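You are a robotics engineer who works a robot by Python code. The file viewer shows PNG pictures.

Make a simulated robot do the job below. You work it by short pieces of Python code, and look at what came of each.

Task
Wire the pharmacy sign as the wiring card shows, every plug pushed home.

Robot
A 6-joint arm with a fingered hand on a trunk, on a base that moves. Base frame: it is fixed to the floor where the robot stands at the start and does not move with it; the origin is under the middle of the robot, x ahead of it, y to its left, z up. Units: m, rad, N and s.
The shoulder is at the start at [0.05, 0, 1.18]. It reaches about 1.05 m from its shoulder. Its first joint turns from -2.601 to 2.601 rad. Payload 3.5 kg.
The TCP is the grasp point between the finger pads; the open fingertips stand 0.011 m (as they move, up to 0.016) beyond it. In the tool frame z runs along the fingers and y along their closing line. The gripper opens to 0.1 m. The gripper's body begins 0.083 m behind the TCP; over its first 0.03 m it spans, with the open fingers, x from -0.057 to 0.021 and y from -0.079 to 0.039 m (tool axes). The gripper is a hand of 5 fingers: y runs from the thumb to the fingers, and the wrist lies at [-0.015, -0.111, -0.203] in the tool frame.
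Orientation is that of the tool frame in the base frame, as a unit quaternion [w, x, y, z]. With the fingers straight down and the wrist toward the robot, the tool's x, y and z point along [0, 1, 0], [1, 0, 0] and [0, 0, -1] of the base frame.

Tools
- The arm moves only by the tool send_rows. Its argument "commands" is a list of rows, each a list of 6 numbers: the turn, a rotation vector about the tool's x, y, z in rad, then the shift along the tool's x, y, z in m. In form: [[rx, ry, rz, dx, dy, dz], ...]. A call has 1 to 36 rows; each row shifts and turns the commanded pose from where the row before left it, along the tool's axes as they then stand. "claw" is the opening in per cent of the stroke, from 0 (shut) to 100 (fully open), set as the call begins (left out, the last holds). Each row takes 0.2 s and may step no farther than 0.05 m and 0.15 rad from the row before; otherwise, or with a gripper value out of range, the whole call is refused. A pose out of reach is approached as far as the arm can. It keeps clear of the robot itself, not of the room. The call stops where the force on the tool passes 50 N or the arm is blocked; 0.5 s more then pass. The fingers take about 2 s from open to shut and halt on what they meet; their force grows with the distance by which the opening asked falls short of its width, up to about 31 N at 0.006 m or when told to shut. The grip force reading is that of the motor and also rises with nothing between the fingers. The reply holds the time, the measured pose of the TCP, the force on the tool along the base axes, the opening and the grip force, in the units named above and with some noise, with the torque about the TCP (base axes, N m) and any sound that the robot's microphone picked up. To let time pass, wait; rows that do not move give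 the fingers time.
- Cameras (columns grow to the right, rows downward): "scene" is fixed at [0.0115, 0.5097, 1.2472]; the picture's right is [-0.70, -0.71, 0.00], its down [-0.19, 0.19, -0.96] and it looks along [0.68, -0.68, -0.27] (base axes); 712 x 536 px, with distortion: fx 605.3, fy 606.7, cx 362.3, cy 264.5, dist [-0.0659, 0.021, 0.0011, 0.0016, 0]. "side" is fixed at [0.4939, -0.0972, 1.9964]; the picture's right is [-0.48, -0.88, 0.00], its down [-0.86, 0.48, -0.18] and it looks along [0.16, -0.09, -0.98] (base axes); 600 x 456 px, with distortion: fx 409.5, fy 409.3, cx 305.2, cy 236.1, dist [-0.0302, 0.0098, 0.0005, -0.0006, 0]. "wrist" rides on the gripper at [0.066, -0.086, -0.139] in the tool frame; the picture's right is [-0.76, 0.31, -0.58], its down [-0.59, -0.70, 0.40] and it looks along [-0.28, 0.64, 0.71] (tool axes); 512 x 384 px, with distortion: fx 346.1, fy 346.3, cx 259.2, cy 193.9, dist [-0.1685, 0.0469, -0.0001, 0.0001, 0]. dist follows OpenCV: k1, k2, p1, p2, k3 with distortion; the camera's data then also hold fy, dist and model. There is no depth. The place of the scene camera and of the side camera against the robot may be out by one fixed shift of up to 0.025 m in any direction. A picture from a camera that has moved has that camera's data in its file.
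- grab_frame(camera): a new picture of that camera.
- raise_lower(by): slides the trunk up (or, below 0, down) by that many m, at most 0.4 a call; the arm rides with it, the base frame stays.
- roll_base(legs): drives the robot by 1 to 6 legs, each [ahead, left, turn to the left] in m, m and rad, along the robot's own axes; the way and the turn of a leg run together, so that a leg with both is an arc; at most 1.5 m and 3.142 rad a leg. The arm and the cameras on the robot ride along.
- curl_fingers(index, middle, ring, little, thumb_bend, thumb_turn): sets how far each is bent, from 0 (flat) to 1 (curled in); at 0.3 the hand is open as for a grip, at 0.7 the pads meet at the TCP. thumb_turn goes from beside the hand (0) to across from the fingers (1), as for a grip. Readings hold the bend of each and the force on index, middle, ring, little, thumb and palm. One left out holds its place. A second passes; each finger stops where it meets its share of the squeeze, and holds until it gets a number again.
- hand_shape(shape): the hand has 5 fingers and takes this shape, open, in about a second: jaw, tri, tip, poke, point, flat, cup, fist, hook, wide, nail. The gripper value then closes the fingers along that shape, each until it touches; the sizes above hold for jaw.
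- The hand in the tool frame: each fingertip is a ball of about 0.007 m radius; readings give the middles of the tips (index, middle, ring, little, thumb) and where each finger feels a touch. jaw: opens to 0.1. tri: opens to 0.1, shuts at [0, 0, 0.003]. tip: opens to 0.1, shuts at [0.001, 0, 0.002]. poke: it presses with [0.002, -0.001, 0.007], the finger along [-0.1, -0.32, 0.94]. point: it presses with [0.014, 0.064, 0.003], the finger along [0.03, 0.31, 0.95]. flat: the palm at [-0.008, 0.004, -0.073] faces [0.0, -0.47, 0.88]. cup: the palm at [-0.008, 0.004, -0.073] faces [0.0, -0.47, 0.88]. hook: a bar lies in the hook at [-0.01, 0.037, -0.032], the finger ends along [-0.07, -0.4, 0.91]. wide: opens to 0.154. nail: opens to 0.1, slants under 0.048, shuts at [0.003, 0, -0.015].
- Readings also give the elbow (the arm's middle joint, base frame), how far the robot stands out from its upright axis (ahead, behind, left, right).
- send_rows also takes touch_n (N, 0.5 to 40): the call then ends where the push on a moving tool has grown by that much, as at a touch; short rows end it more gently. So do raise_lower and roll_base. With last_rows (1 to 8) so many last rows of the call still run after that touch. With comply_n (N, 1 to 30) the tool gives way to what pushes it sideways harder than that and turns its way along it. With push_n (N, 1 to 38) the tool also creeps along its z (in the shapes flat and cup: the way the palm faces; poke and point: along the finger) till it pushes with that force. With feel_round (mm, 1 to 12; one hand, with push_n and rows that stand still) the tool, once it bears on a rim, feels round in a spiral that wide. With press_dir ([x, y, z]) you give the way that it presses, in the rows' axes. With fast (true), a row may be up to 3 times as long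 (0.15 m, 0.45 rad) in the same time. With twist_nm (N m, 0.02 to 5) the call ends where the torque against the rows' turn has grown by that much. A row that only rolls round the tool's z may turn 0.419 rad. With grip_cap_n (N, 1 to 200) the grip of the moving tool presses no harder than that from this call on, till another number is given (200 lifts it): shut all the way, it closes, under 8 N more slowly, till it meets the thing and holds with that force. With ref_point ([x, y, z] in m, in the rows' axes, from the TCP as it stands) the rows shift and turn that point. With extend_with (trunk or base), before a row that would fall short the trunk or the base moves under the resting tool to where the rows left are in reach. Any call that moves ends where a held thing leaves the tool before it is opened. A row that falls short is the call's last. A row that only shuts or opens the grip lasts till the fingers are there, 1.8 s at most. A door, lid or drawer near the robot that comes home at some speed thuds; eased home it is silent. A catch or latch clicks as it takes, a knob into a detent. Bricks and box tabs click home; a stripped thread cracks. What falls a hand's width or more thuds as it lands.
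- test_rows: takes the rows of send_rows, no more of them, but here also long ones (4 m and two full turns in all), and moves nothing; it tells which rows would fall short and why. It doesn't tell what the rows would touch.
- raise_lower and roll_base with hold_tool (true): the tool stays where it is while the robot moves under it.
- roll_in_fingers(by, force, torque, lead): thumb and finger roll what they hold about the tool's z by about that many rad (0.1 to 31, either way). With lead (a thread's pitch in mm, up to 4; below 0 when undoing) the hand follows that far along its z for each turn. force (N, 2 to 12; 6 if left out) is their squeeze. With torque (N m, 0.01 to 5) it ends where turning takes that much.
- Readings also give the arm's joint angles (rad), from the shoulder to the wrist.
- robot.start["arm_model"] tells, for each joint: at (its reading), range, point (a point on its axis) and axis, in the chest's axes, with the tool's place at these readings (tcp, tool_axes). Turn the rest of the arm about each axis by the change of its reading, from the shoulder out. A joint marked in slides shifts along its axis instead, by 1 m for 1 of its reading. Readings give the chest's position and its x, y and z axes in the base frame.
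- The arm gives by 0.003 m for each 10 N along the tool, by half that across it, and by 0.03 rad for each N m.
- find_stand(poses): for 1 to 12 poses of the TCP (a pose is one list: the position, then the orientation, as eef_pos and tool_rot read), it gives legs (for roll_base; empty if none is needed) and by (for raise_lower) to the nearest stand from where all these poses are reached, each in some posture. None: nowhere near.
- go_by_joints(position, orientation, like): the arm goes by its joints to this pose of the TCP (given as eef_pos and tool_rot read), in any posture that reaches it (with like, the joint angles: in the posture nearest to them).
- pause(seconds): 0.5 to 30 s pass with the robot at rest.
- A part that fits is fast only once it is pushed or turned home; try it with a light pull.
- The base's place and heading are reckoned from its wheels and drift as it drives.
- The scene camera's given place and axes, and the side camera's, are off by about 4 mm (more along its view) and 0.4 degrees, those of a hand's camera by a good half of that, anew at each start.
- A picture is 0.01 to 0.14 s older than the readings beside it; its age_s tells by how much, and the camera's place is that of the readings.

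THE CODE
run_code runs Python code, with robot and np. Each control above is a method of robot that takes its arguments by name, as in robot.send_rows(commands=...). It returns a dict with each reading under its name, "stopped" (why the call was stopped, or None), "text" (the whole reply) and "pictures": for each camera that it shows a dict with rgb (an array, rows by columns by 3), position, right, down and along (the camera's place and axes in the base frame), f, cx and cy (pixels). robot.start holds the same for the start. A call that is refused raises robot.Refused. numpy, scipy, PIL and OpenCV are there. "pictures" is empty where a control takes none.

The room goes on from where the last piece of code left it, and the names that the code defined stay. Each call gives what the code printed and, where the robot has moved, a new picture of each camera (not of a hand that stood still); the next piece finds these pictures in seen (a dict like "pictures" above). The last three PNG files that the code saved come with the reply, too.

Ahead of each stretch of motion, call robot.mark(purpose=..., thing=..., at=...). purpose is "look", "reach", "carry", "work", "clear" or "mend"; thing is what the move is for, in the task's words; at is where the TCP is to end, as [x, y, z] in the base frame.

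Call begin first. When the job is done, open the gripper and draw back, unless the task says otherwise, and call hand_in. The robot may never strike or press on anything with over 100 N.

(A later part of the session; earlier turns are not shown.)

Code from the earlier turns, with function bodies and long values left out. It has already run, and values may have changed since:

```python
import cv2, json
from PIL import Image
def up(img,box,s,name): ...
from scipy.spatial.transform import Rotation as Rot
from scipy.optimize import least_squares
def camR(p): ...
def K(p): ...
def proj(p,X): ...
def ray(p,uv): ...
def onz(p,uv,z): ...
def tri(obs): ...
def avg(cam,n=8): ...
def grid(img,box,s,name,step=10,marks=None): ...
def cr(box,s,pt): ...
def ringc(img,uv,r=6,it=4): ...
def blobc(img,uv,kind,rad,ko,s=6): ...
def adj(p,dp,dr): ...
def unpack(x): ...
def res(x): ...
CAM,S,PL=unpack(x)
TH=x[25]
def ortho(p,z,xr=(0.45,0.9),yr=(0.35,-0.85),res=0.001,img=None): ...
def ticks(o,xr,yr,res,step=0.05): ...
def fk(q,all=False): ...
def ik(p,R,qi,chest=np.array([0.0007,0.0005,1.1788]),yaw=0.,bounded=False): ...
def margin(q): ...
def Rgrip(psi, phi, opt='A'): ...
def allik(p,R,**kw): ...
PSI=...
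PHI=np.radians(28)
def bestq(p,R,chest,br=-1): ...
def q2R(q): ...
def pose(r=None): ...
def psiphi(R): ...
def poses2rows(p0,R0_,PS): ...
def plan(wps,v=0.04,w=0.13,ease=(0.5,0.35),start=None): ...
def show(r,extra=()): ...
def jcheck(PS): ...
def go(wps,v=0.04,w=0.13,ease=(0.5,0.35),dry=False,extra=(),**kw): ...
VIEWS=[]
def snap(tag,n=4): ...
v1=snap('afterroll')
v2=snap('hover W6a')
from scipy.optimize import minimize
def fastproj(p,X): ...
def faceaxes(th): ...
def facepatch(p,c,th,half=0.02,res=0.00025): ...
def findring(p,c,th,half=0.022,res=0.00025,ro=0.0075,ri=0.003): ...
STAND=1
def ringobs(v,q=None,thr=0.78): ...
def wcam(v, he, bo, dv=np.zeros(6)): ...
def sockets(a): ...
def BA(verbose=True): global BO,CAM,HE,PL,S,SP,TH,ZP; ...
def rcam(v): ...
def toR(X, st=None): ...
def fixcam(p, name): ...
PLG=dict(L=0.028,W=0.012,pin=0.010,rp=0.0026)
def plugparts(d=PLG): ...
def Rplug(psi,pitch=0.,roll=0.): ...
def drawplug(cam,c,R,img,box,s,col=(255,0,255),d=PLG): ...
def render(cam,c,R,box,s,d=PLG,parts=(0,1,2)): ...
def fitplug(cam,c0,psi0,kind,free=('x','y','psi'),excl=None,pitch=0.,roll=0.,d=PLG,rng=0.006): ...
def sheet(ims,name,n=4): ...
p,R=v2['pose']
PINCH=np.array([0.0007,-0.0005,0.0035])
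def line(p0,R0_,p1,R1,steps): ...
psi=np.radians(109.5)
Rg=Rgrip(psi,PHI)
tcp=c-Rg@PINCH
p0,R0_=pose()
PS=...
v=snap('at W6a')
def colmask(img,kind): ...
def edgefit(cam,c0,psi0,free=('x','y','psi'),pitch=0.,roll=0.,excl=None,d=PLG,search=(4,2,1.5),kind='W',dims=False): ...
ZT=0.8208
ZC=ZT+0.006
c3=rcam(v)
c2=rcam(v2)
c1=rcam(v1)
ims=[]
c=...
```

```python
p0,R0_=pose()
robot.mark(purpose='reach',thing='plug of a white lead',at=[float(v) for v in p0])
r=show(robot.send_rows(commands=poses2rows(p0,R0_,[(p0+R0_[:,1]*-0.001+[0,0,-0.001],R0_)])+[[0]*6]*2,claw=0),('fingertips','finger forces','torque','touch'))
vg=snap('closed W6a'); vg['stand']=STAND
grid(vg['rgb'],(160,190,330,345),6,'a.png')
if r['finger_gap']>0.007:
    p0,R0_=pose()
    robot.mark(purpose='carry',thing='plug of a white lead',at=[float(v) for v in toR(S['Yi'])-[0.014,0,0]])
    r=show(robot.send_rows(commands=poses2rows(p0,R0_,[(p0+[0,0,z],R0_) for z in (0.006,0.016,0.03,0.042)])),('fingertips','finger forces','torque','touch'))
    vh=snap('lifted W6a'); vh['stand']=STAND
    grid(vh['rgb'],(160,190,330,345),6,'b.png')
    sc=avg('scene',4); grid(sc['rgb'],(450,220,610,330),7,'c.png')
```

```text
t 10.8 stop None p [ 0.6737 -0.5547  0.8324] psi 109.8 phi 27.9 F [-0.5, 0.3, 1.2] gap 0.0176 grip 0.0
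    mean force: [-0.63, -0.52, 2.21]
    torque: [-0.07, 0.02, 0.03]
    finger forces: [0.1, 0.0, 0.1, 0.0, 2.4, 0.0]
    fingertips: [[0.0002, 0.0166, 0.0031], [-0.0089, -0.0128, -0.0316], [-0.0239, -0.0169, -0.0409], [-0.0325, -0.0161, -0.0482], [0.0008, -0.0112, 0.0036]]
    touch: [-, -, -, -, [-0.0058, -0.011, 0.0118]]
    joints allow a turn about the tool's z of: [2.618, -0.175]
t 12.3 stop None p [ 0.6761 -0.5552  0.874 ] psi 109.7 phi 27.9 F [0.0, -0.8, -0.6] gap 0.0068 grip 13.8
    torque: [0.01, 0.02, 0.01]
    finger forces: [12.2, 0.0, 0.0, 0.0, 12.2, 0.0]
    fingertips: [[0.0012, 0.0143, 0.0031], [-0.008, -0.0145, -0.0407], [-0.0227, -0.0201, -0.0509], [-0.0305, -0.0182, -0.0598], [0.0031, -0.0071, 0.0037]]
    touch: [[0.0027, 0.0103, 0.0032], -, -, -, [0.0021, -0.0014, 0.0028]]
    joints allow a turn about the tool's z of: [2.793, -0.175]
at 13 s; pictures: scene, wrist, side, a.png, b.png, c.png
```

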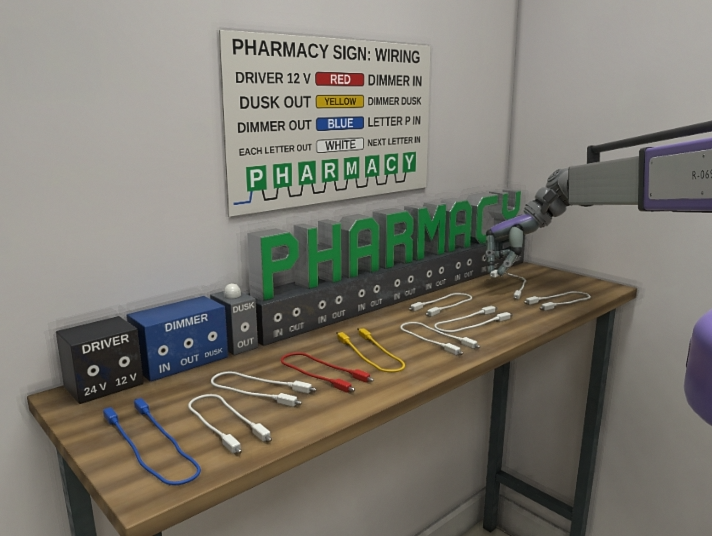

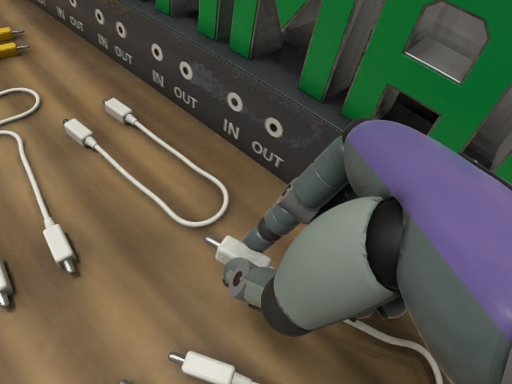

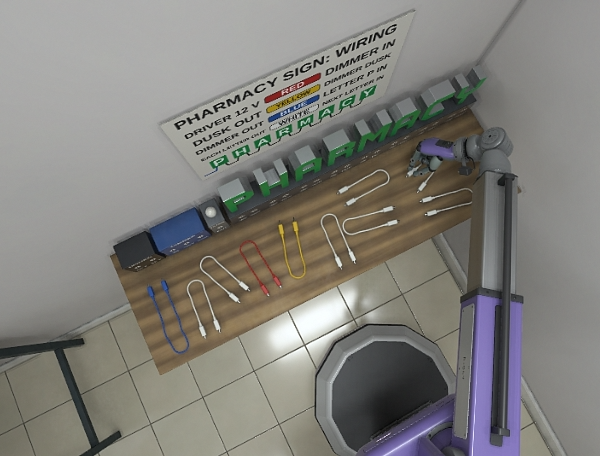

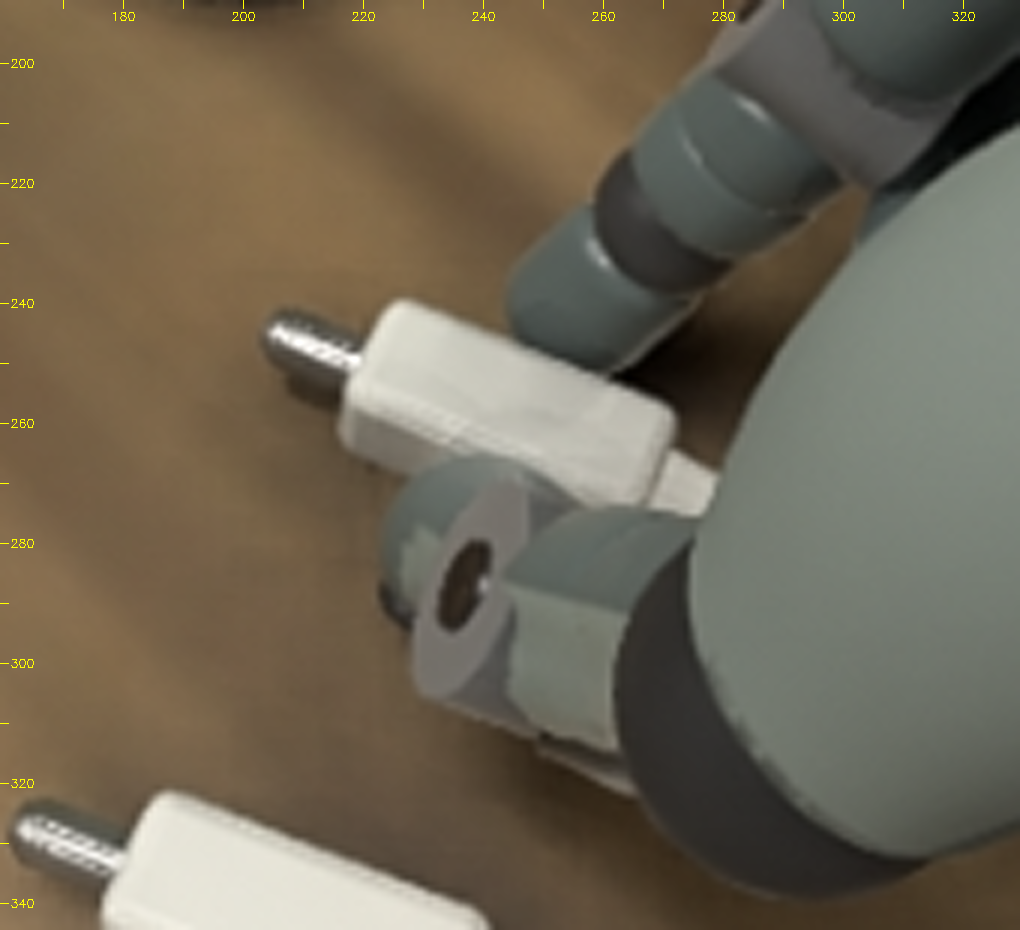

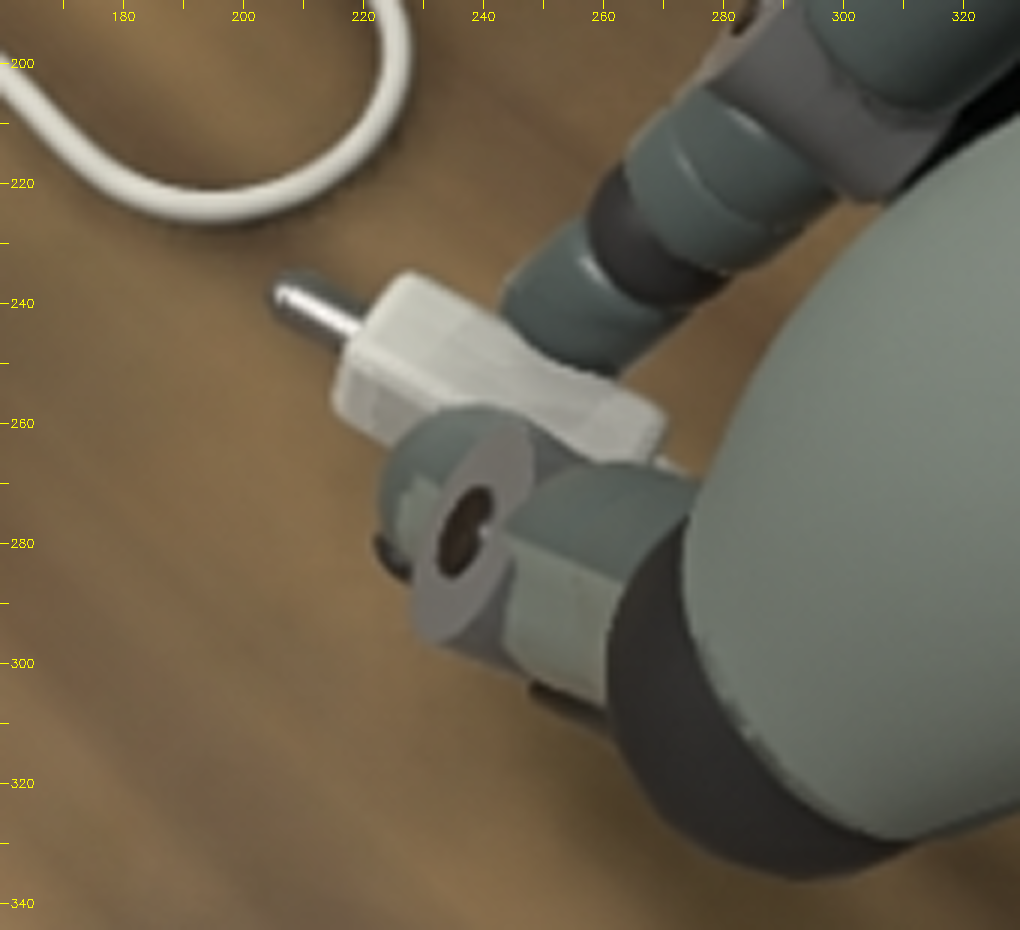

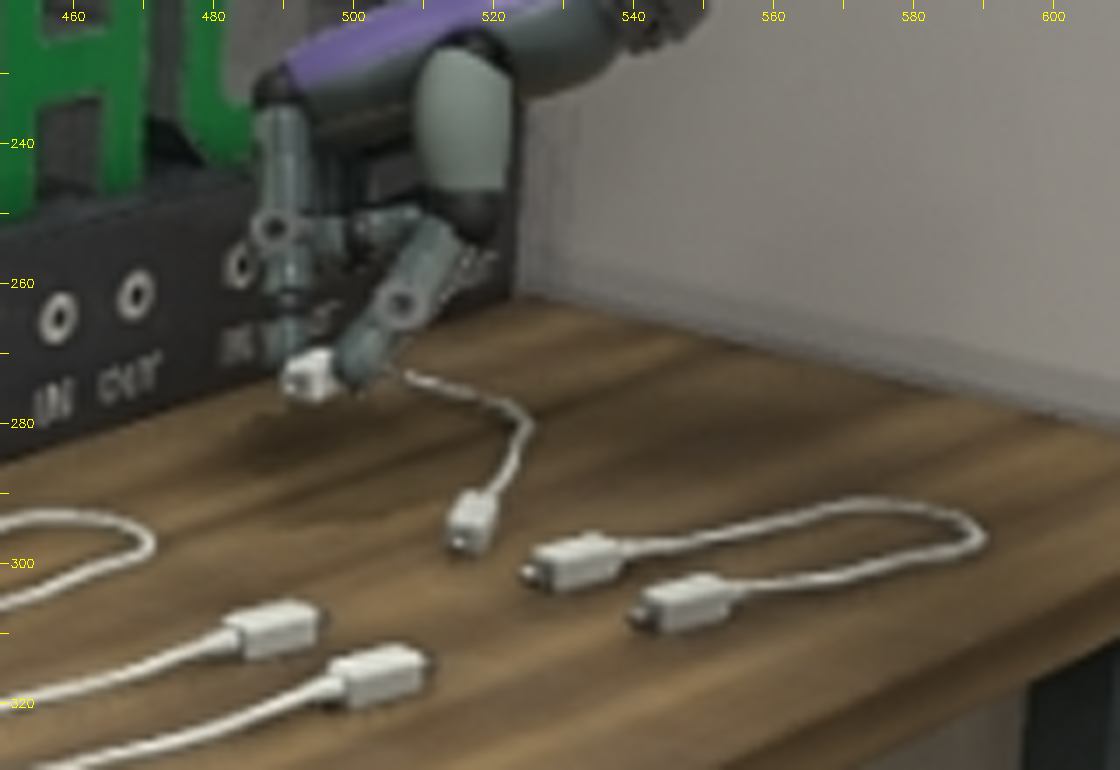

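```python
PLG=dict(L=0.028,W=0.012,pin=0.010,rp=0.0027,rr=0.0015)
_d=np.array([[a,b,c] for a in(0,.6,1) for b in(0,.6,1) for c in(0,.6,1) if max(a,b,c)==1]); _d/=np.linalg.norm(_d,axis=1)[:,None]
_s=np.array([[a,b,c] for a in(-1,1) for b in(-1,1) for c in(-1,1)])
_an=np.linspace(0,2*np.pi,16,endpoint=False)
def _circ(x_,r_): return np.c_[np.full(16,x_),r_*np.cos(_an),r_*np.sin(_an)]
def plugparts(d=PLG):
    L,W,r_=d['L']/2,d['W']/2,d.get('rr',0.0015)
    body=((np.array([L-r_,W-r_,W-r_])+r_*_d)[None]*_s[:,None]).reshape(-1,3)
    rp=d['rp']; e=L+d['pin']-rp
    pin=np.vstack([_circ(L,rp)]+[_circ(e+rp*np.sin(a),rp*np.cos(a)) for a in (0,0.5,1.0,1.45)])
    rel=np.vstack([_circ(-L,0.0038),_circ(-L-0.010,0.0028)])
    return body,pin,rel
def handmask(img):
    f=cv2.GaussianBlur(img.astype(np.float32),(0,0),0.8); m=((f[...,1]>f[...,0]+1.5)&(f[...,2]<f[...,1]*1.15)&(f[...,2]>f[...,1]*0.8)&(f.max(2)<150)).astype(np.uint8)
    m=cv2.morphologyEx(m,cv2.MORPH_OPEN,np.ones((5,5),np.uint8)); m=cv2.morphologyEx(m,cv2.MORPH_CLOSE,np.ones((9,9),np.uint8))
    return cv2.dilate(m,np.ones((3,3),np.uint8))
def edgefit(cam,c0,psi0,free=('x','y','psi'),pitch=0.,roll=0.,excl=None,d=PLG,search=(4,2.5,1.5),kind='W',prior=None,size=420,pinw=1.0):
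    img=cv2.GaussianBlur(cam['rgb'].astype(np.float32),(0,0),0.5); H,W=img.shape[:2]
    q0_=dict(x=c0[0],y=c0[1],z=c0[2],psi=psi0,pitch=pitch,roll=roll,**d)
    sc=lambda k:0.03 if k in('psi','pitch','roll') else 0.001
    def par(v):
        q=dict(q0_)
        for k,a in zip(free,v): q[k]+=a*sc(k)
        return np.array([q['x'],q['y'],q['z']]),Rplug(q['psi'],q['pitch'],q['roll']),q
    v=np.zeros(len(free))
    for sr in search:
        c,R,q=par(v); PP=plugparts(q); UV=[fastproj(cam,c+P@R.T) for P in PP]
        HU=[cv2.convexHull(u.astype(np.float32),returnPoints=False).ravel() for u in UV]; smp=[]
        for pi in (0,1):
            h=HU[pi]; cen=UV[pi][h].mean(0); acc=0
            for a,b in zip(h,np.roll(h,-1)):
                e=UV[pi][b]-UV[pi][a]; L=np.linalg.norm(e)
                if L<1e-3: continue
                n=np.array([e[1],-e[0]])/L
                if n@(UV[pi][a]-cen)<0: n=-n
                ts=np.arange(acc,L,1.3); acc=(ts[-1]+1.3-L) if len(ts) else acc-L
                for t in ts/L:
                    pt=UV[pi][a]+t*e
                    if not(sr+3<pt[0]<W-sr-4 and sr+3<pt[1]<H-sr-4): continue
                    if any(cv2.pointPolygonTest(UV[j][HU[j]].astype(np.float32),tuple(map(float,pt)),True)>-1.5 for j in range(3) if j!=pi): continue
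                    if excl is not None and (excl[int(pt[1]+2*n[1]+.5),int(pt[0]+2*n[0]+.5)] or excl[int(pt[1]+.5),int(pt[0]+.5)]): continue
                    ss=np.arange(-sr-0.5,sr+0.51,0.25); P=(pt+ss[:,None]*n).astype(np.float32)
                    pr=cv2.remap(img,P[:,0][None],P[:,1][None],cv2.INTER_LINEAR)[0]; sm=ss[2:-2]
                    if pi==1:
                        ch=pr[:,0]-pr[:,2]; gm=(ch[4:]-ch[:-4])/60
                    else:
                        g=pr[4:]-pr[:-4]; gm=np.linalg.norm(g,axis=1)/(pr[2:-2].mean(1)+60)
                        if kind=='W': gm=gm*(g[:,2]<0)
                    i=(gm*(1-0.3*(sm/sr)**2)).argmax()
                    if gm[i]>0.05: smp.append((pi,a,b,t,n,pt+sm[i]*n,(min(gm[i],0.25)/0.25)*(pinw if pi else 1)))
        pi_,a_,b_,t_,n_,e_,w_=[np.array(z) for z in zip(*smp)]; off=len(PP[0])*pi_
        def rs(v):
            c,R,q=par(v); PP=plugparts(q); U=fastproj(cam,c+np.vstack(PP[:2])@R.T)
            r_=w_*((U[a_+off]*(1-t_)[:,None]+U[b_+off]*t_[:,None]-e_)*n_).sum(1)
            r_=np.sign(r_)*0.5*np.sqrt(np.log1p((r_/0.5)**2))
            return np.r_[r_,v*0.03,prior(c,R,q) if prior else []]
        s_=least_squares(rs,v); v=s_.x
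    c,R,q=par(v); q['n']=len(smp); q['err']=float(np.median(np.abs(s_.fun))); q['R']=R
    q['sd']=dict(zip(free,(np.sqrt(np.diag(np.linalg.inv(s_.jac.T@s_.jac)))*0.7).round(2)))
    uv=fastproj(cam,c+np.vstack(plugparts(q))@R.T); box=np.array([max(0,int(uv[:,0].min())-10),max(0,int(uv[:,1].min())-10),min(W,int(uv[:,0].max())+10),min(H,int(uv[:,1].max())+10)])
    s=max(2,int(size/max(box[2]-box[0],box[3]-box[1]))); im=cv2.resize(cam['rgb'][box[1]:box[3],box[0]:box[2]],None,fx=s,fy=s,interpolation=cv2.INTER_CUBIC).copy()
    drawplug(cam,c,R,im,box,s,d=q)
    for e in smp: cv2.circle(im,tuple(((e[5]-box[:2]+.5)*s).astype(int).tolist()),1,(0,255,0),-1)
    return c,q,im
def pq(k,c,q): print(k,c,'psi %.1f pitch %.1f roll %.1f'%tuple(np.degrees([q['psi'],q['pitch'],q['roll']])),[float(round(q[a]*1000,1)) for a in('L','W','pin','rp','rr')],q['n'],round(q['err'],2))
ims=[]
for vv,k,c0 in ((v,'W6a',[0.671,-0.5528,ZC]),(v,'W6b',[0.6315,-0.5667,ZC]),(vg,'W6b',[0.6315,-0.5667,ZC])):
    for fr in (('x','y','psi','L','W','pin','rp','rr'),('x','y','z','psi','pitch','roll','pin','rp','rr')):
        c,q,im=edgefit(rcam(vv),c0,np.radians(109.5),free=fr,excl=handmask(vv['rgb'])); ims.append(im); pq(k,c,q)
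print(q['sd'])
sheet(ims,'a.png',2)
```

```text
W6a [ 0.6707 -0.5528  0.8268] psi 109.6 pitch 0.0 roll 0.0 [27.9, 12.0, 9.1, 2.6, 2.7] 106 0.13
W6a [ 0.6709 -0.5526  0.8262] psi 108.3 pitch -2.9 roll -1.0 [28.0, 12.0, 9.3, 2.8, 2.6] 105 0.11
W6b [ 0.6316 -0.5668  0.8268] psi 109.8 pitch 0.0 roll 0.0 [28.0, 12.0, 9.0, 2.7, 2.9] 139 0.11
W6b [ 0.6318 -0.5667  0.8261] psi 109.6 pitch -1.0 roll 0.5 [28.0, 12.0, 9.2, 2.7, 2.8] 140 0.08
W6b [ 0.6324 -0.5668  0.8268] psi 109.8 pitch 0.0 roll 0.0 [27.8, 11.9, 9.2, 2.6, 2.5] 141 0.06
W6b [ 0.6326 -0.5667  0.8256] psi 109.6 pitch -0.4 roll -0.1 [28.0, 12.0, 9.3, 2.7, 2.5] 141 0.05
{'x': np.float64(0.5), 'y': np.float64(0.36), 'z': np.float64(2.31), 'psi': np.float64(0.34), 'pitch': np.float64(1.31), 'roll': np.float64(0.89), 'pin': np.float64(0.41), 'rp': np.float64(0.14), 'rr': np.float64(0.45)}
at 13 s; pictures: a.png
```

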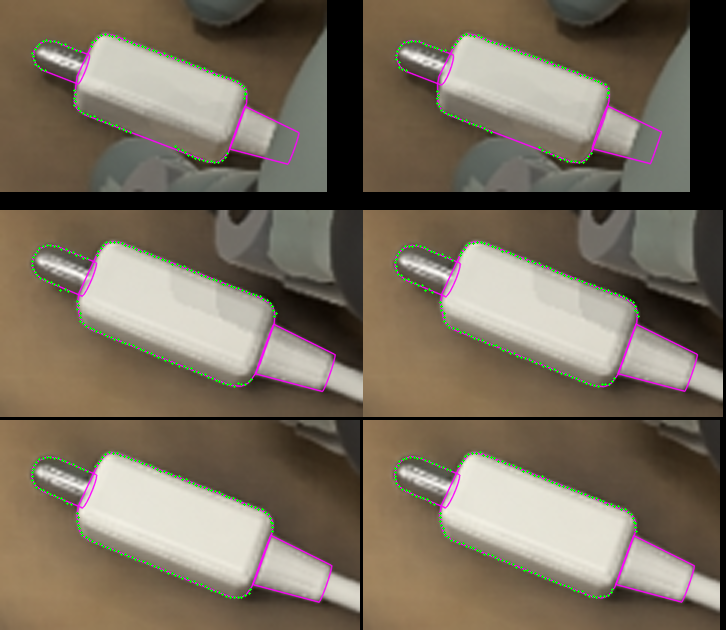

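```python
PLG.update(pin=0.0092,rp=0.0027,rr=0.0026)
def touches(r):
    import re,ast
    for l in r['text'].split('\n'):
        if l.startswith('touch:'): return ast.literal_eval(re.sub(r'-(?=[,\]])','None',l[6:].strip()))
def inhand(vv,r,name='a.png',guess=None,ysd=0.001):
    cam=rcam(vv); p,R=vv['pose']; ps,ph=psiphi(R); t=touches(r); ft=np.array(r['fingertips'])
    mid=(np.array(t[0])+np.array(t[4]))/2 if t and t[0] and t[4] else (ft[0]+ft[4])/2+[0,0.0008,0]
    m=p+R@mid; ex=handmask(vv['rgb'])
    def prior(c,Rp,q):
        l=Rp.T@(m-c); return np.array([l[1]/ysd*0.7,(l[2]-0.0025)/0.002*0.7,q['roll']/0.2*0.7])
    best=None
    G=[guess] if guess is not None else [(dx,dp) for dx in(-0.003,0,0.003) for dp in(-0.15,0,0.15)]
    for g in G:
        if guess is not None:
            c0=p+R@g[0]; Rp=R@g[1]; e=Rot.from_matrix(Rp).as_euler('ZYX'); a0,pi0,ro0=e[0],-e[1],e[2]
        else:
            a0=ps+g[1]; c0=m+[0,0,-0.0025]+g[0]*np.array([np.cos(ps),np.sin(ps),0]); pi0=ro0=0.
        try:
            c,q,im=edgefit(cam,c0,a0,pitch=pi0,roll=ro0,free=('x','y','psi'),excl=ex,search=(6,4))
            c,q,im=edgefit(cam,c,q['psi'],pitch=pi0,roll=ro0,free=('x','y','z','psi','pitch','roll'),excl=ex,prior=prior,search=(3,2,1.5),size=640)
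        except Exception as e_: continue
        s=q['n']/(q['err']+0.15)
        if best is None or s>best[0]: best=(s,c,q,im)
    s,c,q,im=best; pq('held',c,q); print({k:float(a) for k,a in q['sd'].items()},'rel yaw %.1f'%np.degrees((q['psi']-ps+np.pi)%(2*np.pi)-np.pi),'pinch in plug',(q['R'].T@(m-c)*1000).round(1))
    if name: Image.fromarray(im).save(name)
    return R.T@(c-p),R.T@q['R'],im
ct,Rt,im=inhand(vh,r); print(ct,Rt)
ringobs(vh); ringobs(vg); BA()
sd=avg('side',4); grid(sd['rgb'],(390,120,470,210),10,'b.png')
```

```text
held [ 0.6782 -0.5483  0.8675] psi 99.5 pitch 0.0 roll 2.4 [28.0, 12.0, 9.2, 2.7, 2.6] 79 0.06
{'x': 0.54, 'y': 0.33, 'z': 1.01, 'psi': 0.86, 'pitch': 1.48, 'roll': 1.97} rel yaw -10.2 pinch in plug [-2.2 -0.3  5. ]
[0.0021 0.0043 0.0085] [[ 0.8702  0.176   0.4602]
 [ 0.177  -0.9833  0.0414]
 [ 0.4598  0.0454 -0.8869]]
cost 19.8 296 HE [ 0.0007  0.0002  0.0017  0.0016  0.0014 -0.0023] 
 sd [0.0019 0.0019 0.0016 0.0018 0.0018 0.0021] 
zp 0.8266 0.0019 SP [ 0.7982 -0.0627  0.8638 -0.0387  0.0979  0.0399 -0.3135 -0.2688 -0.209  -0.1672 -0.1256 -0.0657] 
 sd [0.0025 0.0017 0.0018 0.0027 0.0003 0.0002] 
BO [[0.0008 0.0009 0.0007]]
[[-0.  -0.   0.1  0.  -0.4  0.6]
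 [-0.  -0.2 -0.  -0.2  0.2 -0.4]
 [-0.1  0.3  0.3  0.6 -0.2  0.2]
 [ 0.3  0.2  0.3 -0.1 -0.1 -0.1]
 [-0.3  0.3 -0.3  0.2  0.1  0. ]
 [ 0.1 -0.6 -0.4 -0.7  0.2 -0.1]]
at 13 s; pictures: a.png, b.png
```

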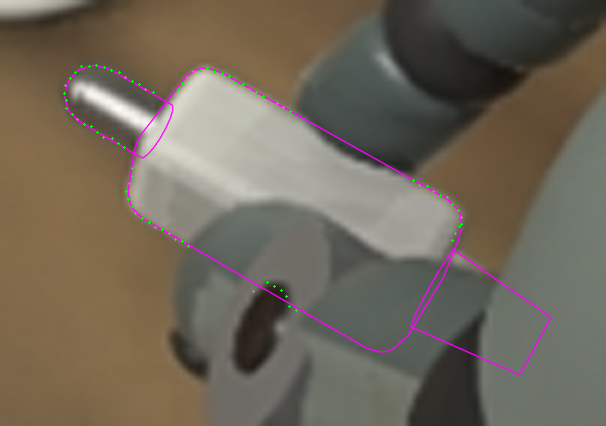

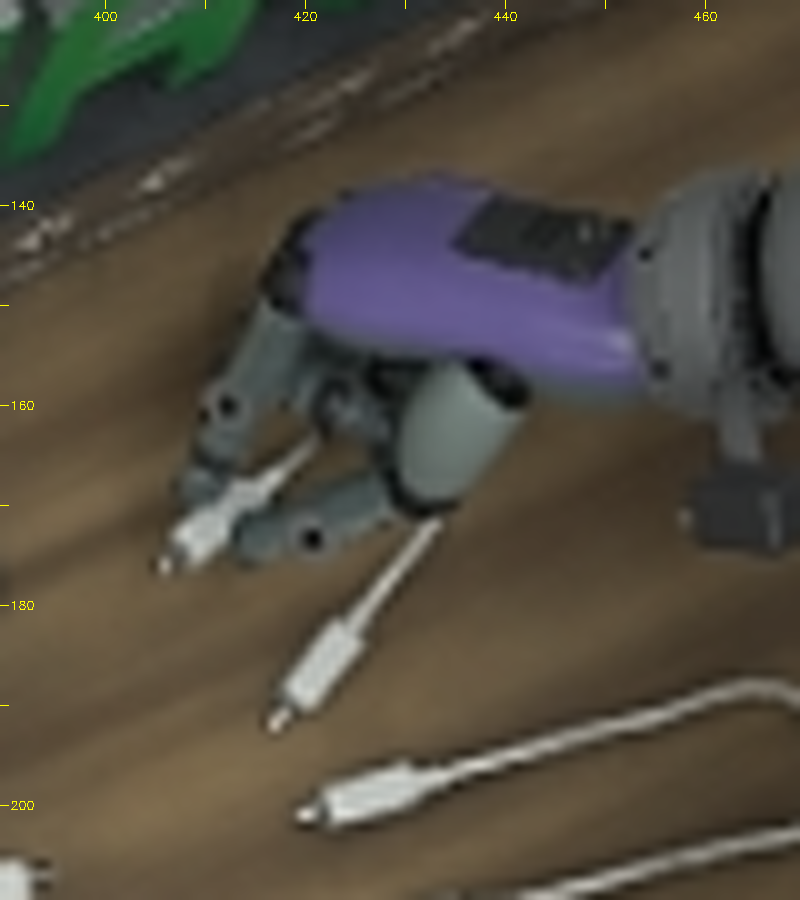

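```python
TIP=np.array([0.014+0.0092,0,0])
def sock(k): return toR(S[k]), TH-BO[STAND][2]
def goalpose(k,ct,Rt,stand,dz=0.,dy=0.,Sx=None):
    """tool pose that puts the pin's tip 'stand' before the socket's mouth, axis square to the face"""
    s,th=sock(k) if Sx is None else Sx; n,u,w=faceaxes(th); ax=Rt[:,0]
    yaw=np.arcsin(np.clip(-ax[1],-1,1)); phi=np.arctan2(ax[2],ax[0])
    R=Rgrip(th-yaw,phi); tip=ct+Rt@TIP
    return s-n*stand+w*dz-u*dy-R@tip,th-yaw,phi
pg,psg,phg=goalpose('Yi',ct,Rt,0.014); print(pg,np.degrees([psg,phg]),Rgrip(psg,phg)@Rt[:,0],sock('Yi'))
robot.mark(purpose='carry',thing='plug of a white lead',at=[float(a) for a in pg])
r=go([[0.675,-0.62,0.895,np.radians(75),PHI],[0.695,-0.745,0.885,psg+0.1,phg],[*pg,psg,phg]],v=0.025,extra=('fingertips','finger forces','touch','joint a'))
def look(tag,n=4):
    vv=snap(tag,n); vv['stand']=STAND; ringobs(vv); return vv
v5=look('pre Yi'); print(v5['rings'].keys())
ct2,Rt2,im=inhand(v5,r,guess=(ct,Rt)); print(ct2,Rt2)
grid(v5['rgb'],(120,150,320,330),5,'b.png',marks=fastproj(rcam(v5),[sock(k)[0] for k in ('Yi','Co','Yo')]))
```

```text
[ 0.7271 -0.7436  0.8703] [ 7.9427 27.8495] [ 0.9992 -0.0393  0.    ] (array([ 0.7706, -0.7485,  0.8638]), np.float64(-0.0393532210898878))
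t 16.9 stop None p [ 0.7255 -0.7428  0.8694] psi 7.7 phi 27.7 F [-0.8, -0.1, 0.1] gap 0.0136 grip 14.2
    finger forces: [13.1, 0.1, 0.0, 0.0, 13.1, 0.0]
    fingertips: [[0.0018, 0.0128, 0.0035], [-0.0083, -0.0169, -0.05], [-0.0225, -0.0188, -0.0557], [-0.0337, -0.0169, -0.0627], [0.0022, -0.0079, 0.0034]]
    touch: [[0.0011, 0.0084, 0.0026], -, -, -, [0.0009, -0.0032, 0.0024]]
    joint angles: [0.651, 1.375, 0.0, 0.23, -0.286, -0.616, 1.112]
    joints allow a turn about the tool's z of: [1.222, -0.349]
dict_keys([])
held [ 0.7277 -0.7449  0.8637] psi 1.8 pitch -2.7 roll 2.9 [28.0, 12.0, 9.2, 2.7, 2.6] 70 0.12
{'x': 0.2, 'y': 0.62, 'z': 1.06, 'psi': 1.26, 'pitch': 2.06, 'roll': 2.22} rel yaw -5.9 pinch in plug [-0.   0.   3.9]
[-0.001   0.0024  0.0059] [[ 0.8575  0.1195  0.5004]
 [ 0.1017 -0.9928  0.0629]
 [ 0.5043 -0.003  -0.8635]]
at 17 s; pictures: scene, wrist, side, a.png, b.png
```

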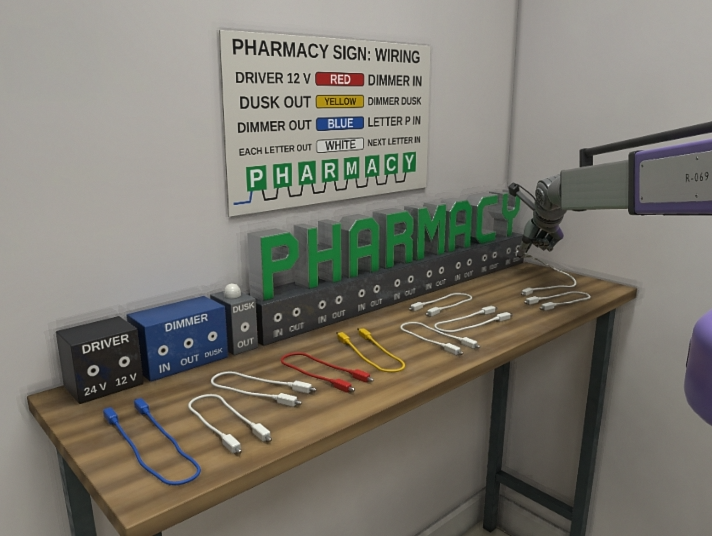

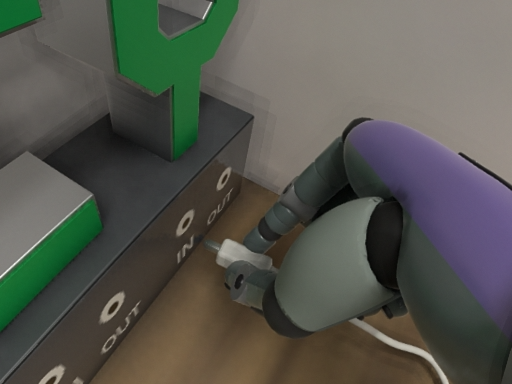

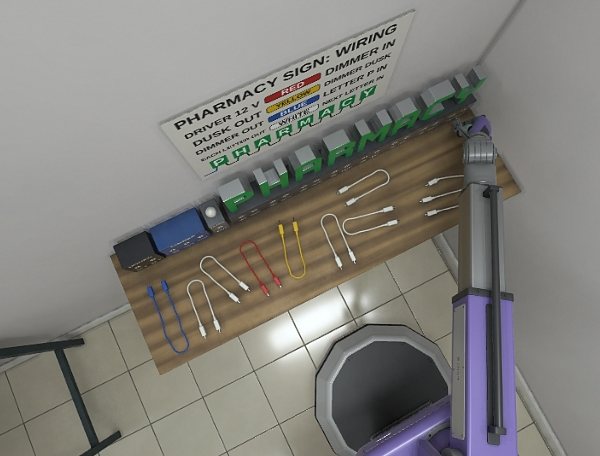

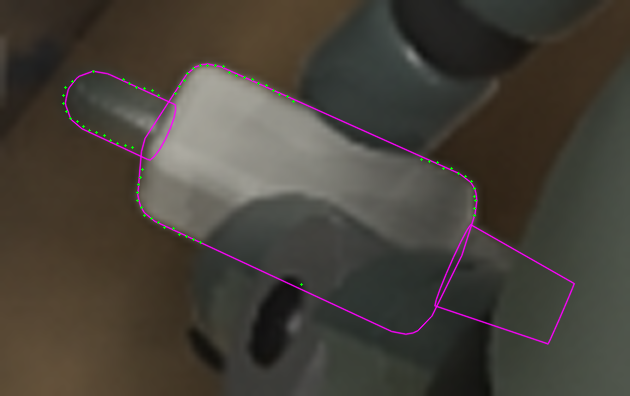

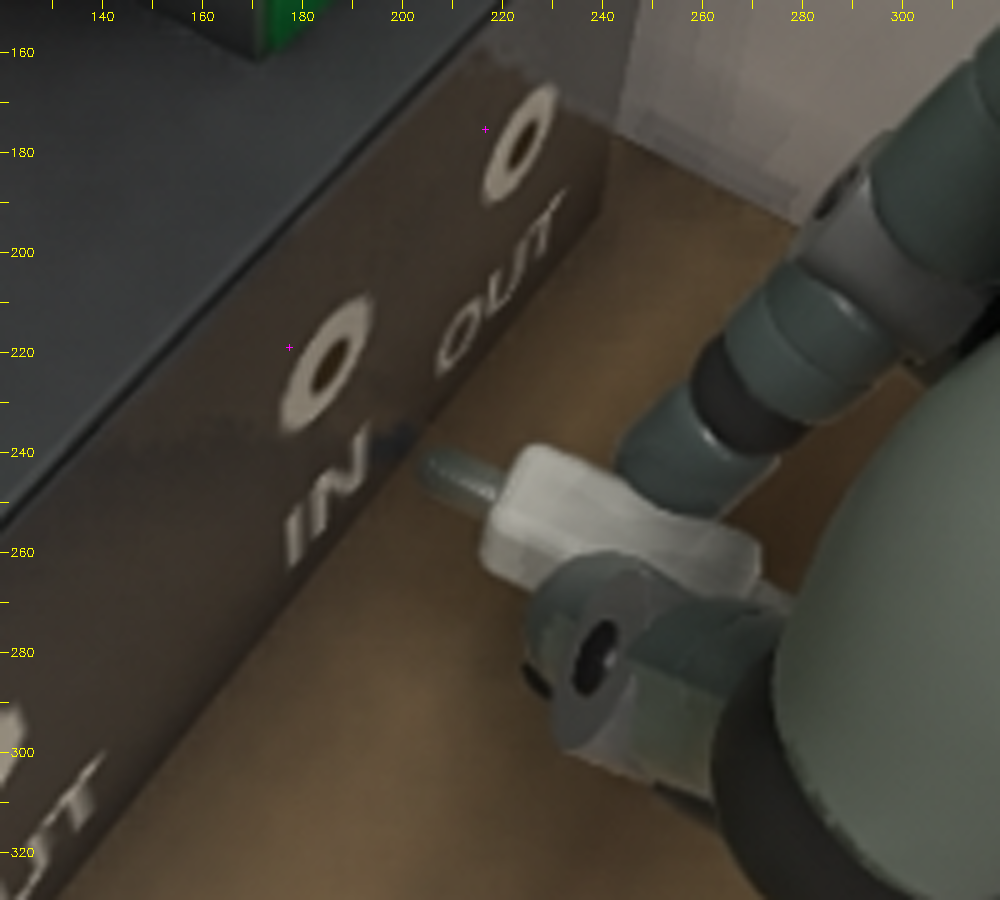

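```python
def ringobs(v,thr=0.75):
    q=wcam(v,HE,BO[min(v['stand'],len(BO)-1)]); v['rings']={}; n,u,w=faceaxes(TH)
    for k in S:
        best=None
        for dn in (0,-0.003,0.003,-0.006,0.006):
            f=findring(q,S[k]+n*dn,TH,ro=0.008,ri=0.0033,half=0.018)
            if f and (best is None or f[1]>best[1]+0.01): best=f
            if best and best[1]>0.84: break
        if best and best[1]>thr: v['rings'][k]=best[0]
ringobs(v5); print(v5['rings']); BA()
def report(vv,ct,Rt,k):
    cam=rcam(vv); p,R=vv['pose']; s,th=sock(k); n,u,w=faceaxes(th)
    if k in vv['rings']:
        so=onz(cam,vv['rings'][k],s[2])[0]; print('socket seen - model',((so-s)*1000).round(1))
    else: so=s; print('socket not seen')
    tip=p+R@(ct+Rt@TIP); d=tip-so; ax=R@Rt[:,0]
    print('tip - socket: ahead %.1f left %.1f up %.1f mm; axis yaw %.1f pitch %.1f'%(d@n*1000,-d@u*1000,d[2]*1000,np.degrees(np.arcsin(-ax@u)),np.degrees(np.arcsin(ax[2]))))
    return so,th
ct2,Rt2,im=inhand(v5,r,guess=(ct2,Rt2)); so=report(v5,ct2,Rt2,'Yi')
sc=avg('scene',6); cs=fixcam(sc,'scene'); p,R=pose()
box=np.array([495,230,545,275]); im=cv2.resize(sc['rgb'][box[1]:box[3],box[0]:box[2]],None,fx=16,fy=16,interpolation=cv2.INTER_CUBIC).copy(); im2=im.copy(); drawplug(cs,p+R@ct2,R@Rt2,im2,box,16); Image.fromarray(np.hstack([im,im2])).save('b.png')
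```

```text
{'Co': array([112.4458, 307.1009]), 'Yi': array([185.0984, 222.5588]), 'Yo': array([223.7323, 178.348 ])}
cost 21.3 308 HE [-0.0016  0.0009  0.0011  0.0009  0.0014 -0.0015] 
 sd [0.0007 0.0012 0.0013 0.0016 0.0017 0.002 ] 
zp 0.8264 0.0018 SP [ 0.7957 -0.0621  0.8635 -0.0397  0.0977  0.0399 -0.3128 -0.2682 -0.2085 -0.1668 -0.1253 -0.0656] 
 sd [0.0017 0.0014 0.0017 0.0026 0.0002 0.0001] 
BO [[0.0005 0.0015 0.0008]]
[[-0.  -0.   0.1 -0.1 -0.4  0.7]
 [-0.  -0.3 -0.  -0.4  0.2 -0.4]
 [-0.1  0.4  0.2  0.6 -0.1  0. ]
 [ 0.3  0.2  0.2 -0.  -0.1 -0.1]
 [-0.3  0.3 -0.4  0.2  0.2 -0. ]
 [ 0.1 -0.6 -0.5 -0.7  0.3 -0.2]
 [ 0.1  0.   0.3 -0.1 -0.1  0.2]]
held [ 0.7296 -0.7438  0.8619] psi 3.7 pitch 0.4 roll 5.6 [28.0, 12.0, 9.2, 2.7, 2.6] 71 0.06
{'x': 0.18, 'y': 0.52, 'z': 0.87, 'psi': 1.54, 'pitch': 2.59, 'roll': 2.72} rel yaw -4.0 pinch in plug [-1.7 -0.6  5.9]
socket seen - model [-0.3  0.2  0. ]
tip - socket: ahead -14.8 left 3.9 up -1.5 mm; axis yaw 6.0 pitch 0.4
at 17 s; pictures: a.png, b.png
```

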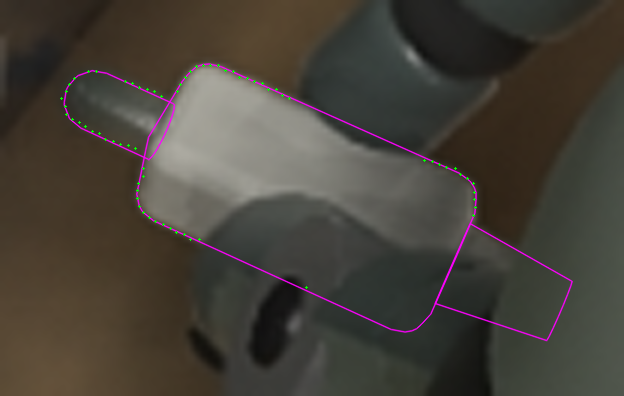

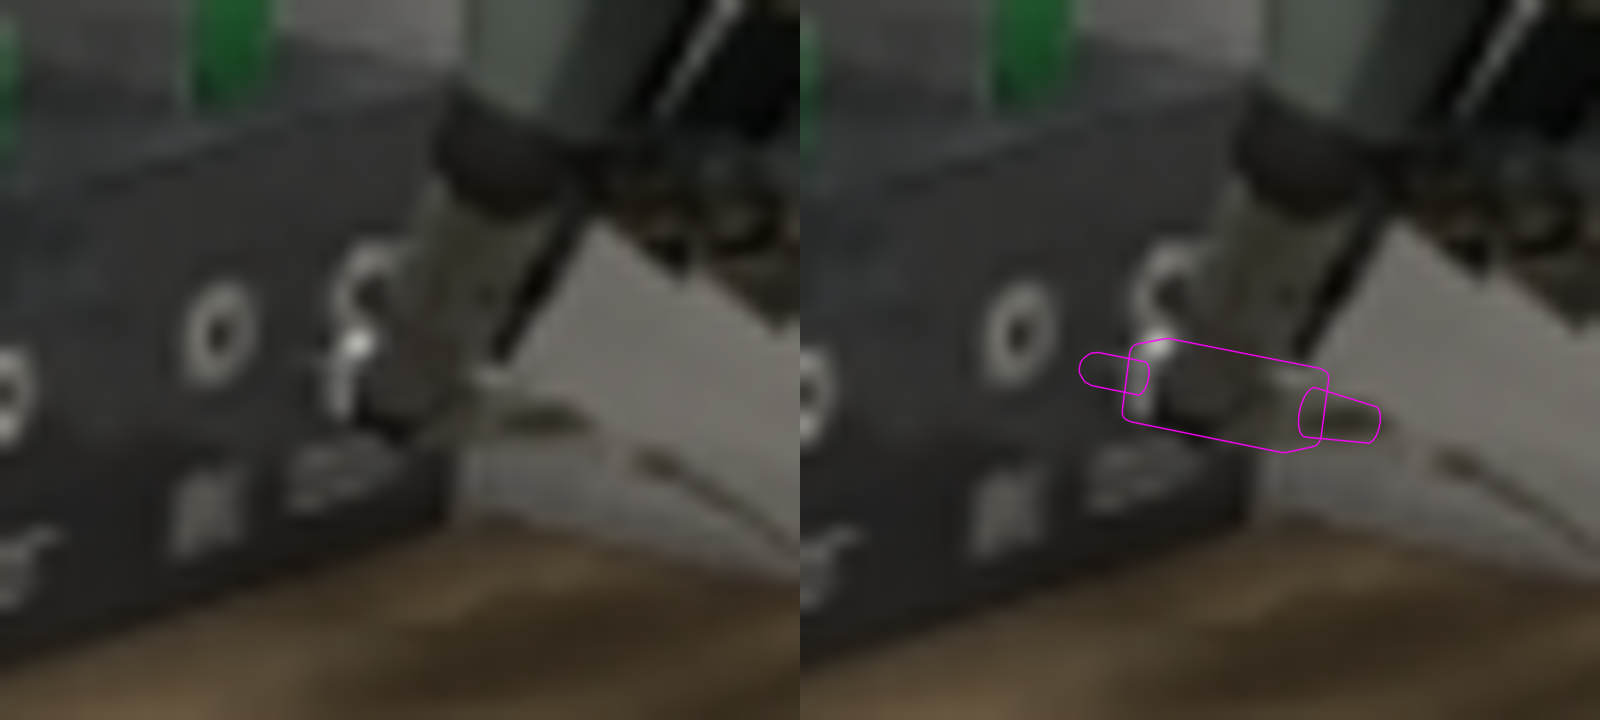

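```python
pg,psg,phg=goalpose('Yi',ct2,Rt2,0.003,dz=-0.0005,Sx=so); phg=psiphi(pose()[1])[1]
def goalR(so,ct,Rt,R,stand,dz=0.,dy=0.):
    s,th=so; n,u,w=faceaxes(th); return s-n*stand+w*dz-u*dy-R@(ct+Rt@TIP)
psg+=np.radians(1.0); Rg=Rgrip(psg,phg); pg=goalR(so,ct2,Rt2,Rg,0.003,dz=-0.0005); print(pg,np.degrees([psg,phg]))
p0,R0_=pose(); n,u,w=faceaxes(so[1])
robot.mark(purpose='carry',thing='plug of a white lead',at=[float(a) for a in pg])
r=show(robot.send_rows(commands=poses2rows(p0,R0_,[(pg-n*0.007,Rg),(pg-n*0.003,Rg),(pg,Rg)])),('fingertips','finger forces','touch'))
v6=look('near Yi'); print(v6['rings'].keys())
ct3,Rt3,im=inhand(v6,r,guess=(ct2,Rt2)); so=report(v6,ct3,Rt3,'Yi')
grid(v6['rgb'],(170,200,290,300),8,'b.png')
```

```text
[ 0.7372 -0.7448  0.8704] [ 2.6483 27.6794]
t 18.0 stop None p [ 0.737  -0.7448  0.8716] psi 2.7 phi 27.8 F [-0.1, 0.6, 0.4] gap 0.0136 grip 13.5
    finger forces: [13.1, 0.0, 0.1, 0.0, 13.0, 0.1]
    fingertips: [[0.0018, 0.0128, 0.0035], [-0.0083, -0.0169, -0.05], [-0.0225, -0.0188, -0.0557], [-0.0337, -0.0169, -0.0627], [0.0022, -0.0079, 0.0034]]
    touch: [[0.0008, 0.0088, 0.0031], -, -, -, [0.0004, -0.0031, 0.0029]]
    joints allow a turn about the tool's z of: [1.047, -0.349]
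dict_keys(['Co', 'Yi', 'Yo'])
held [ 0.7438 -0.7456  0.8631] psi -1.0 pitch 1.0 roll 9.5 [28.0, 12.0, 9.2, 2.7, 2.6] 56 0.07
{'x': 0.17, 'y': 0.5, 'z': 0.84, 'psi': 1.89, 'pitch': 3.28, 'roll': 3.39} rel yaw -3.7 pinch in plug [-4.6 -0.9  6.4]
socket seen - model [2.8 0.5 0. ]
tip - socket: ahead -3.4 left 0.3 up -0.0 mm; axis yaw 1.3 pitch 1.0
at 18 s; pictures: scene, wrist, side, a.png, b.png
```

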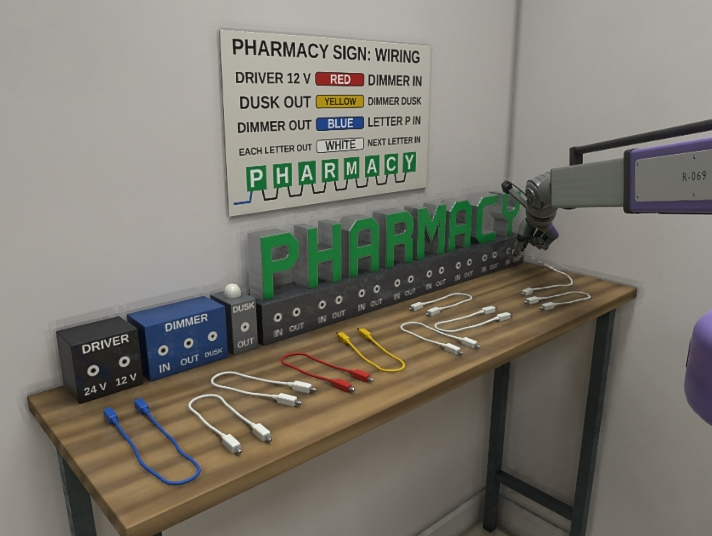

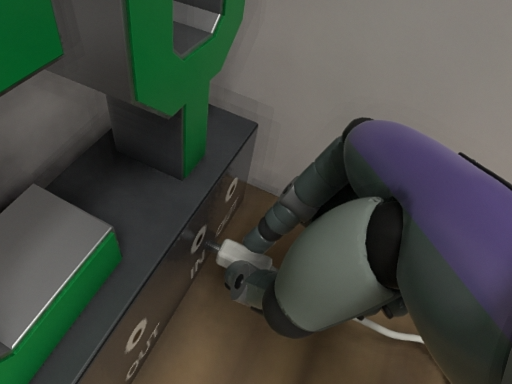

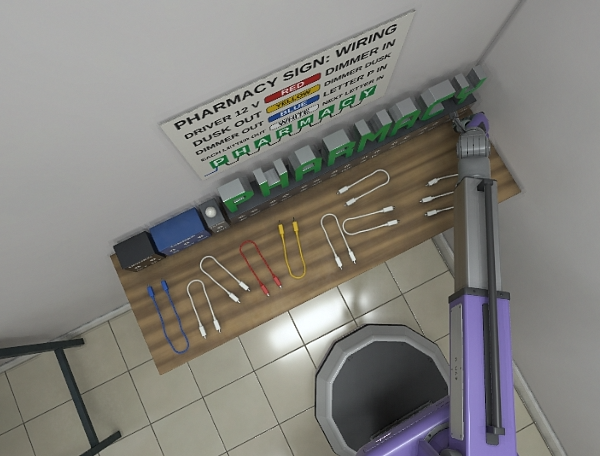

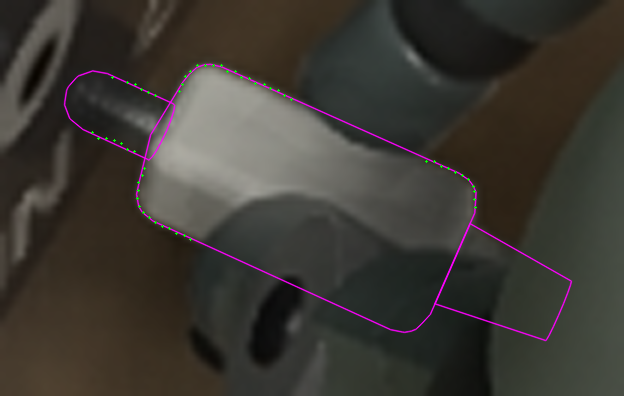

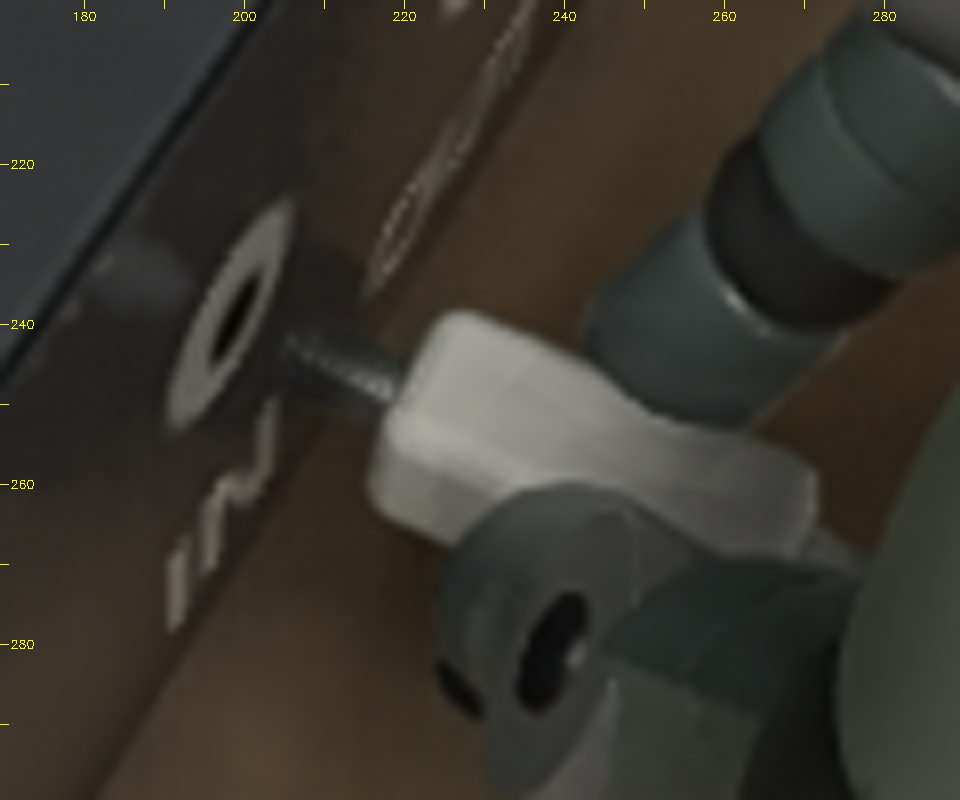

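```python
for vv in VIEWS:
    p,R=vv['pose']; print(vv['tag'],R.T@(vv['position']-p),(camR(vv)@R).ravel().round(3))
g=robot.grab_frame(camera='wrist'); print(g.keys(), g['pictures']['wrist']['position'], seen['wrist']['position'], r['pictures'].get('wrist',{}).get('position'))
```

```text
start [ 0.0676 -0.0854 -0.1379] [-0.757  0.307 -0.576 -0.589 -0.703  0.399 -0.282  0.642  0.713]
afterroll [ 0.066  -0.0855 -0.1395] [-0.756  0.307 -0.578 -0.59  -0.702  0.399 -0.283  0.643  0.712]
hover W6a [ 0.0651 -0.0854 -0.1399] [-0.755  0.307 -0.579 -0.591 -0.702  0.398 -0.284  0.642  0.712]
at W6a [ 0.0657 -0.0867 -0.1398] [-0.758  0.306 -0.577 -0.587 -0.704  0.399 -0.284  0.641  0.713]
closed W6a [ 0.066  -0.0852 -0.141 ] [-0.758  0.306 -0.576 -0.588 -0.704  0.398 -0.284  0.64   0.714]
lifted W6a [ 0.067  -0.0862 -0.1388] [-0.757  0.308 -0.577 -0.59  -0.702  0.399 -0.282  0.642  0.713]
pre Yi [ 0.0648 -0.0862 -0.1401] [-0.757  0.308 -0.577 -0.589 -0.704  0.397 -0.283  0.64   0.714]
near Yi [ 0.0669 -0.087  -0.1383] [-0.757  0.308 -0.576 -0.589 -0.703  0.399 -0.282  0.641  0.714]
dict_keys(['stopped', 'text', 'taken', 'pictures']) [ 0.7277 -0.6592  1.0257] [ 0.7277 -0.6592  1.0257] None
at 18 s; pictures: none, as the robot has not moved
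```

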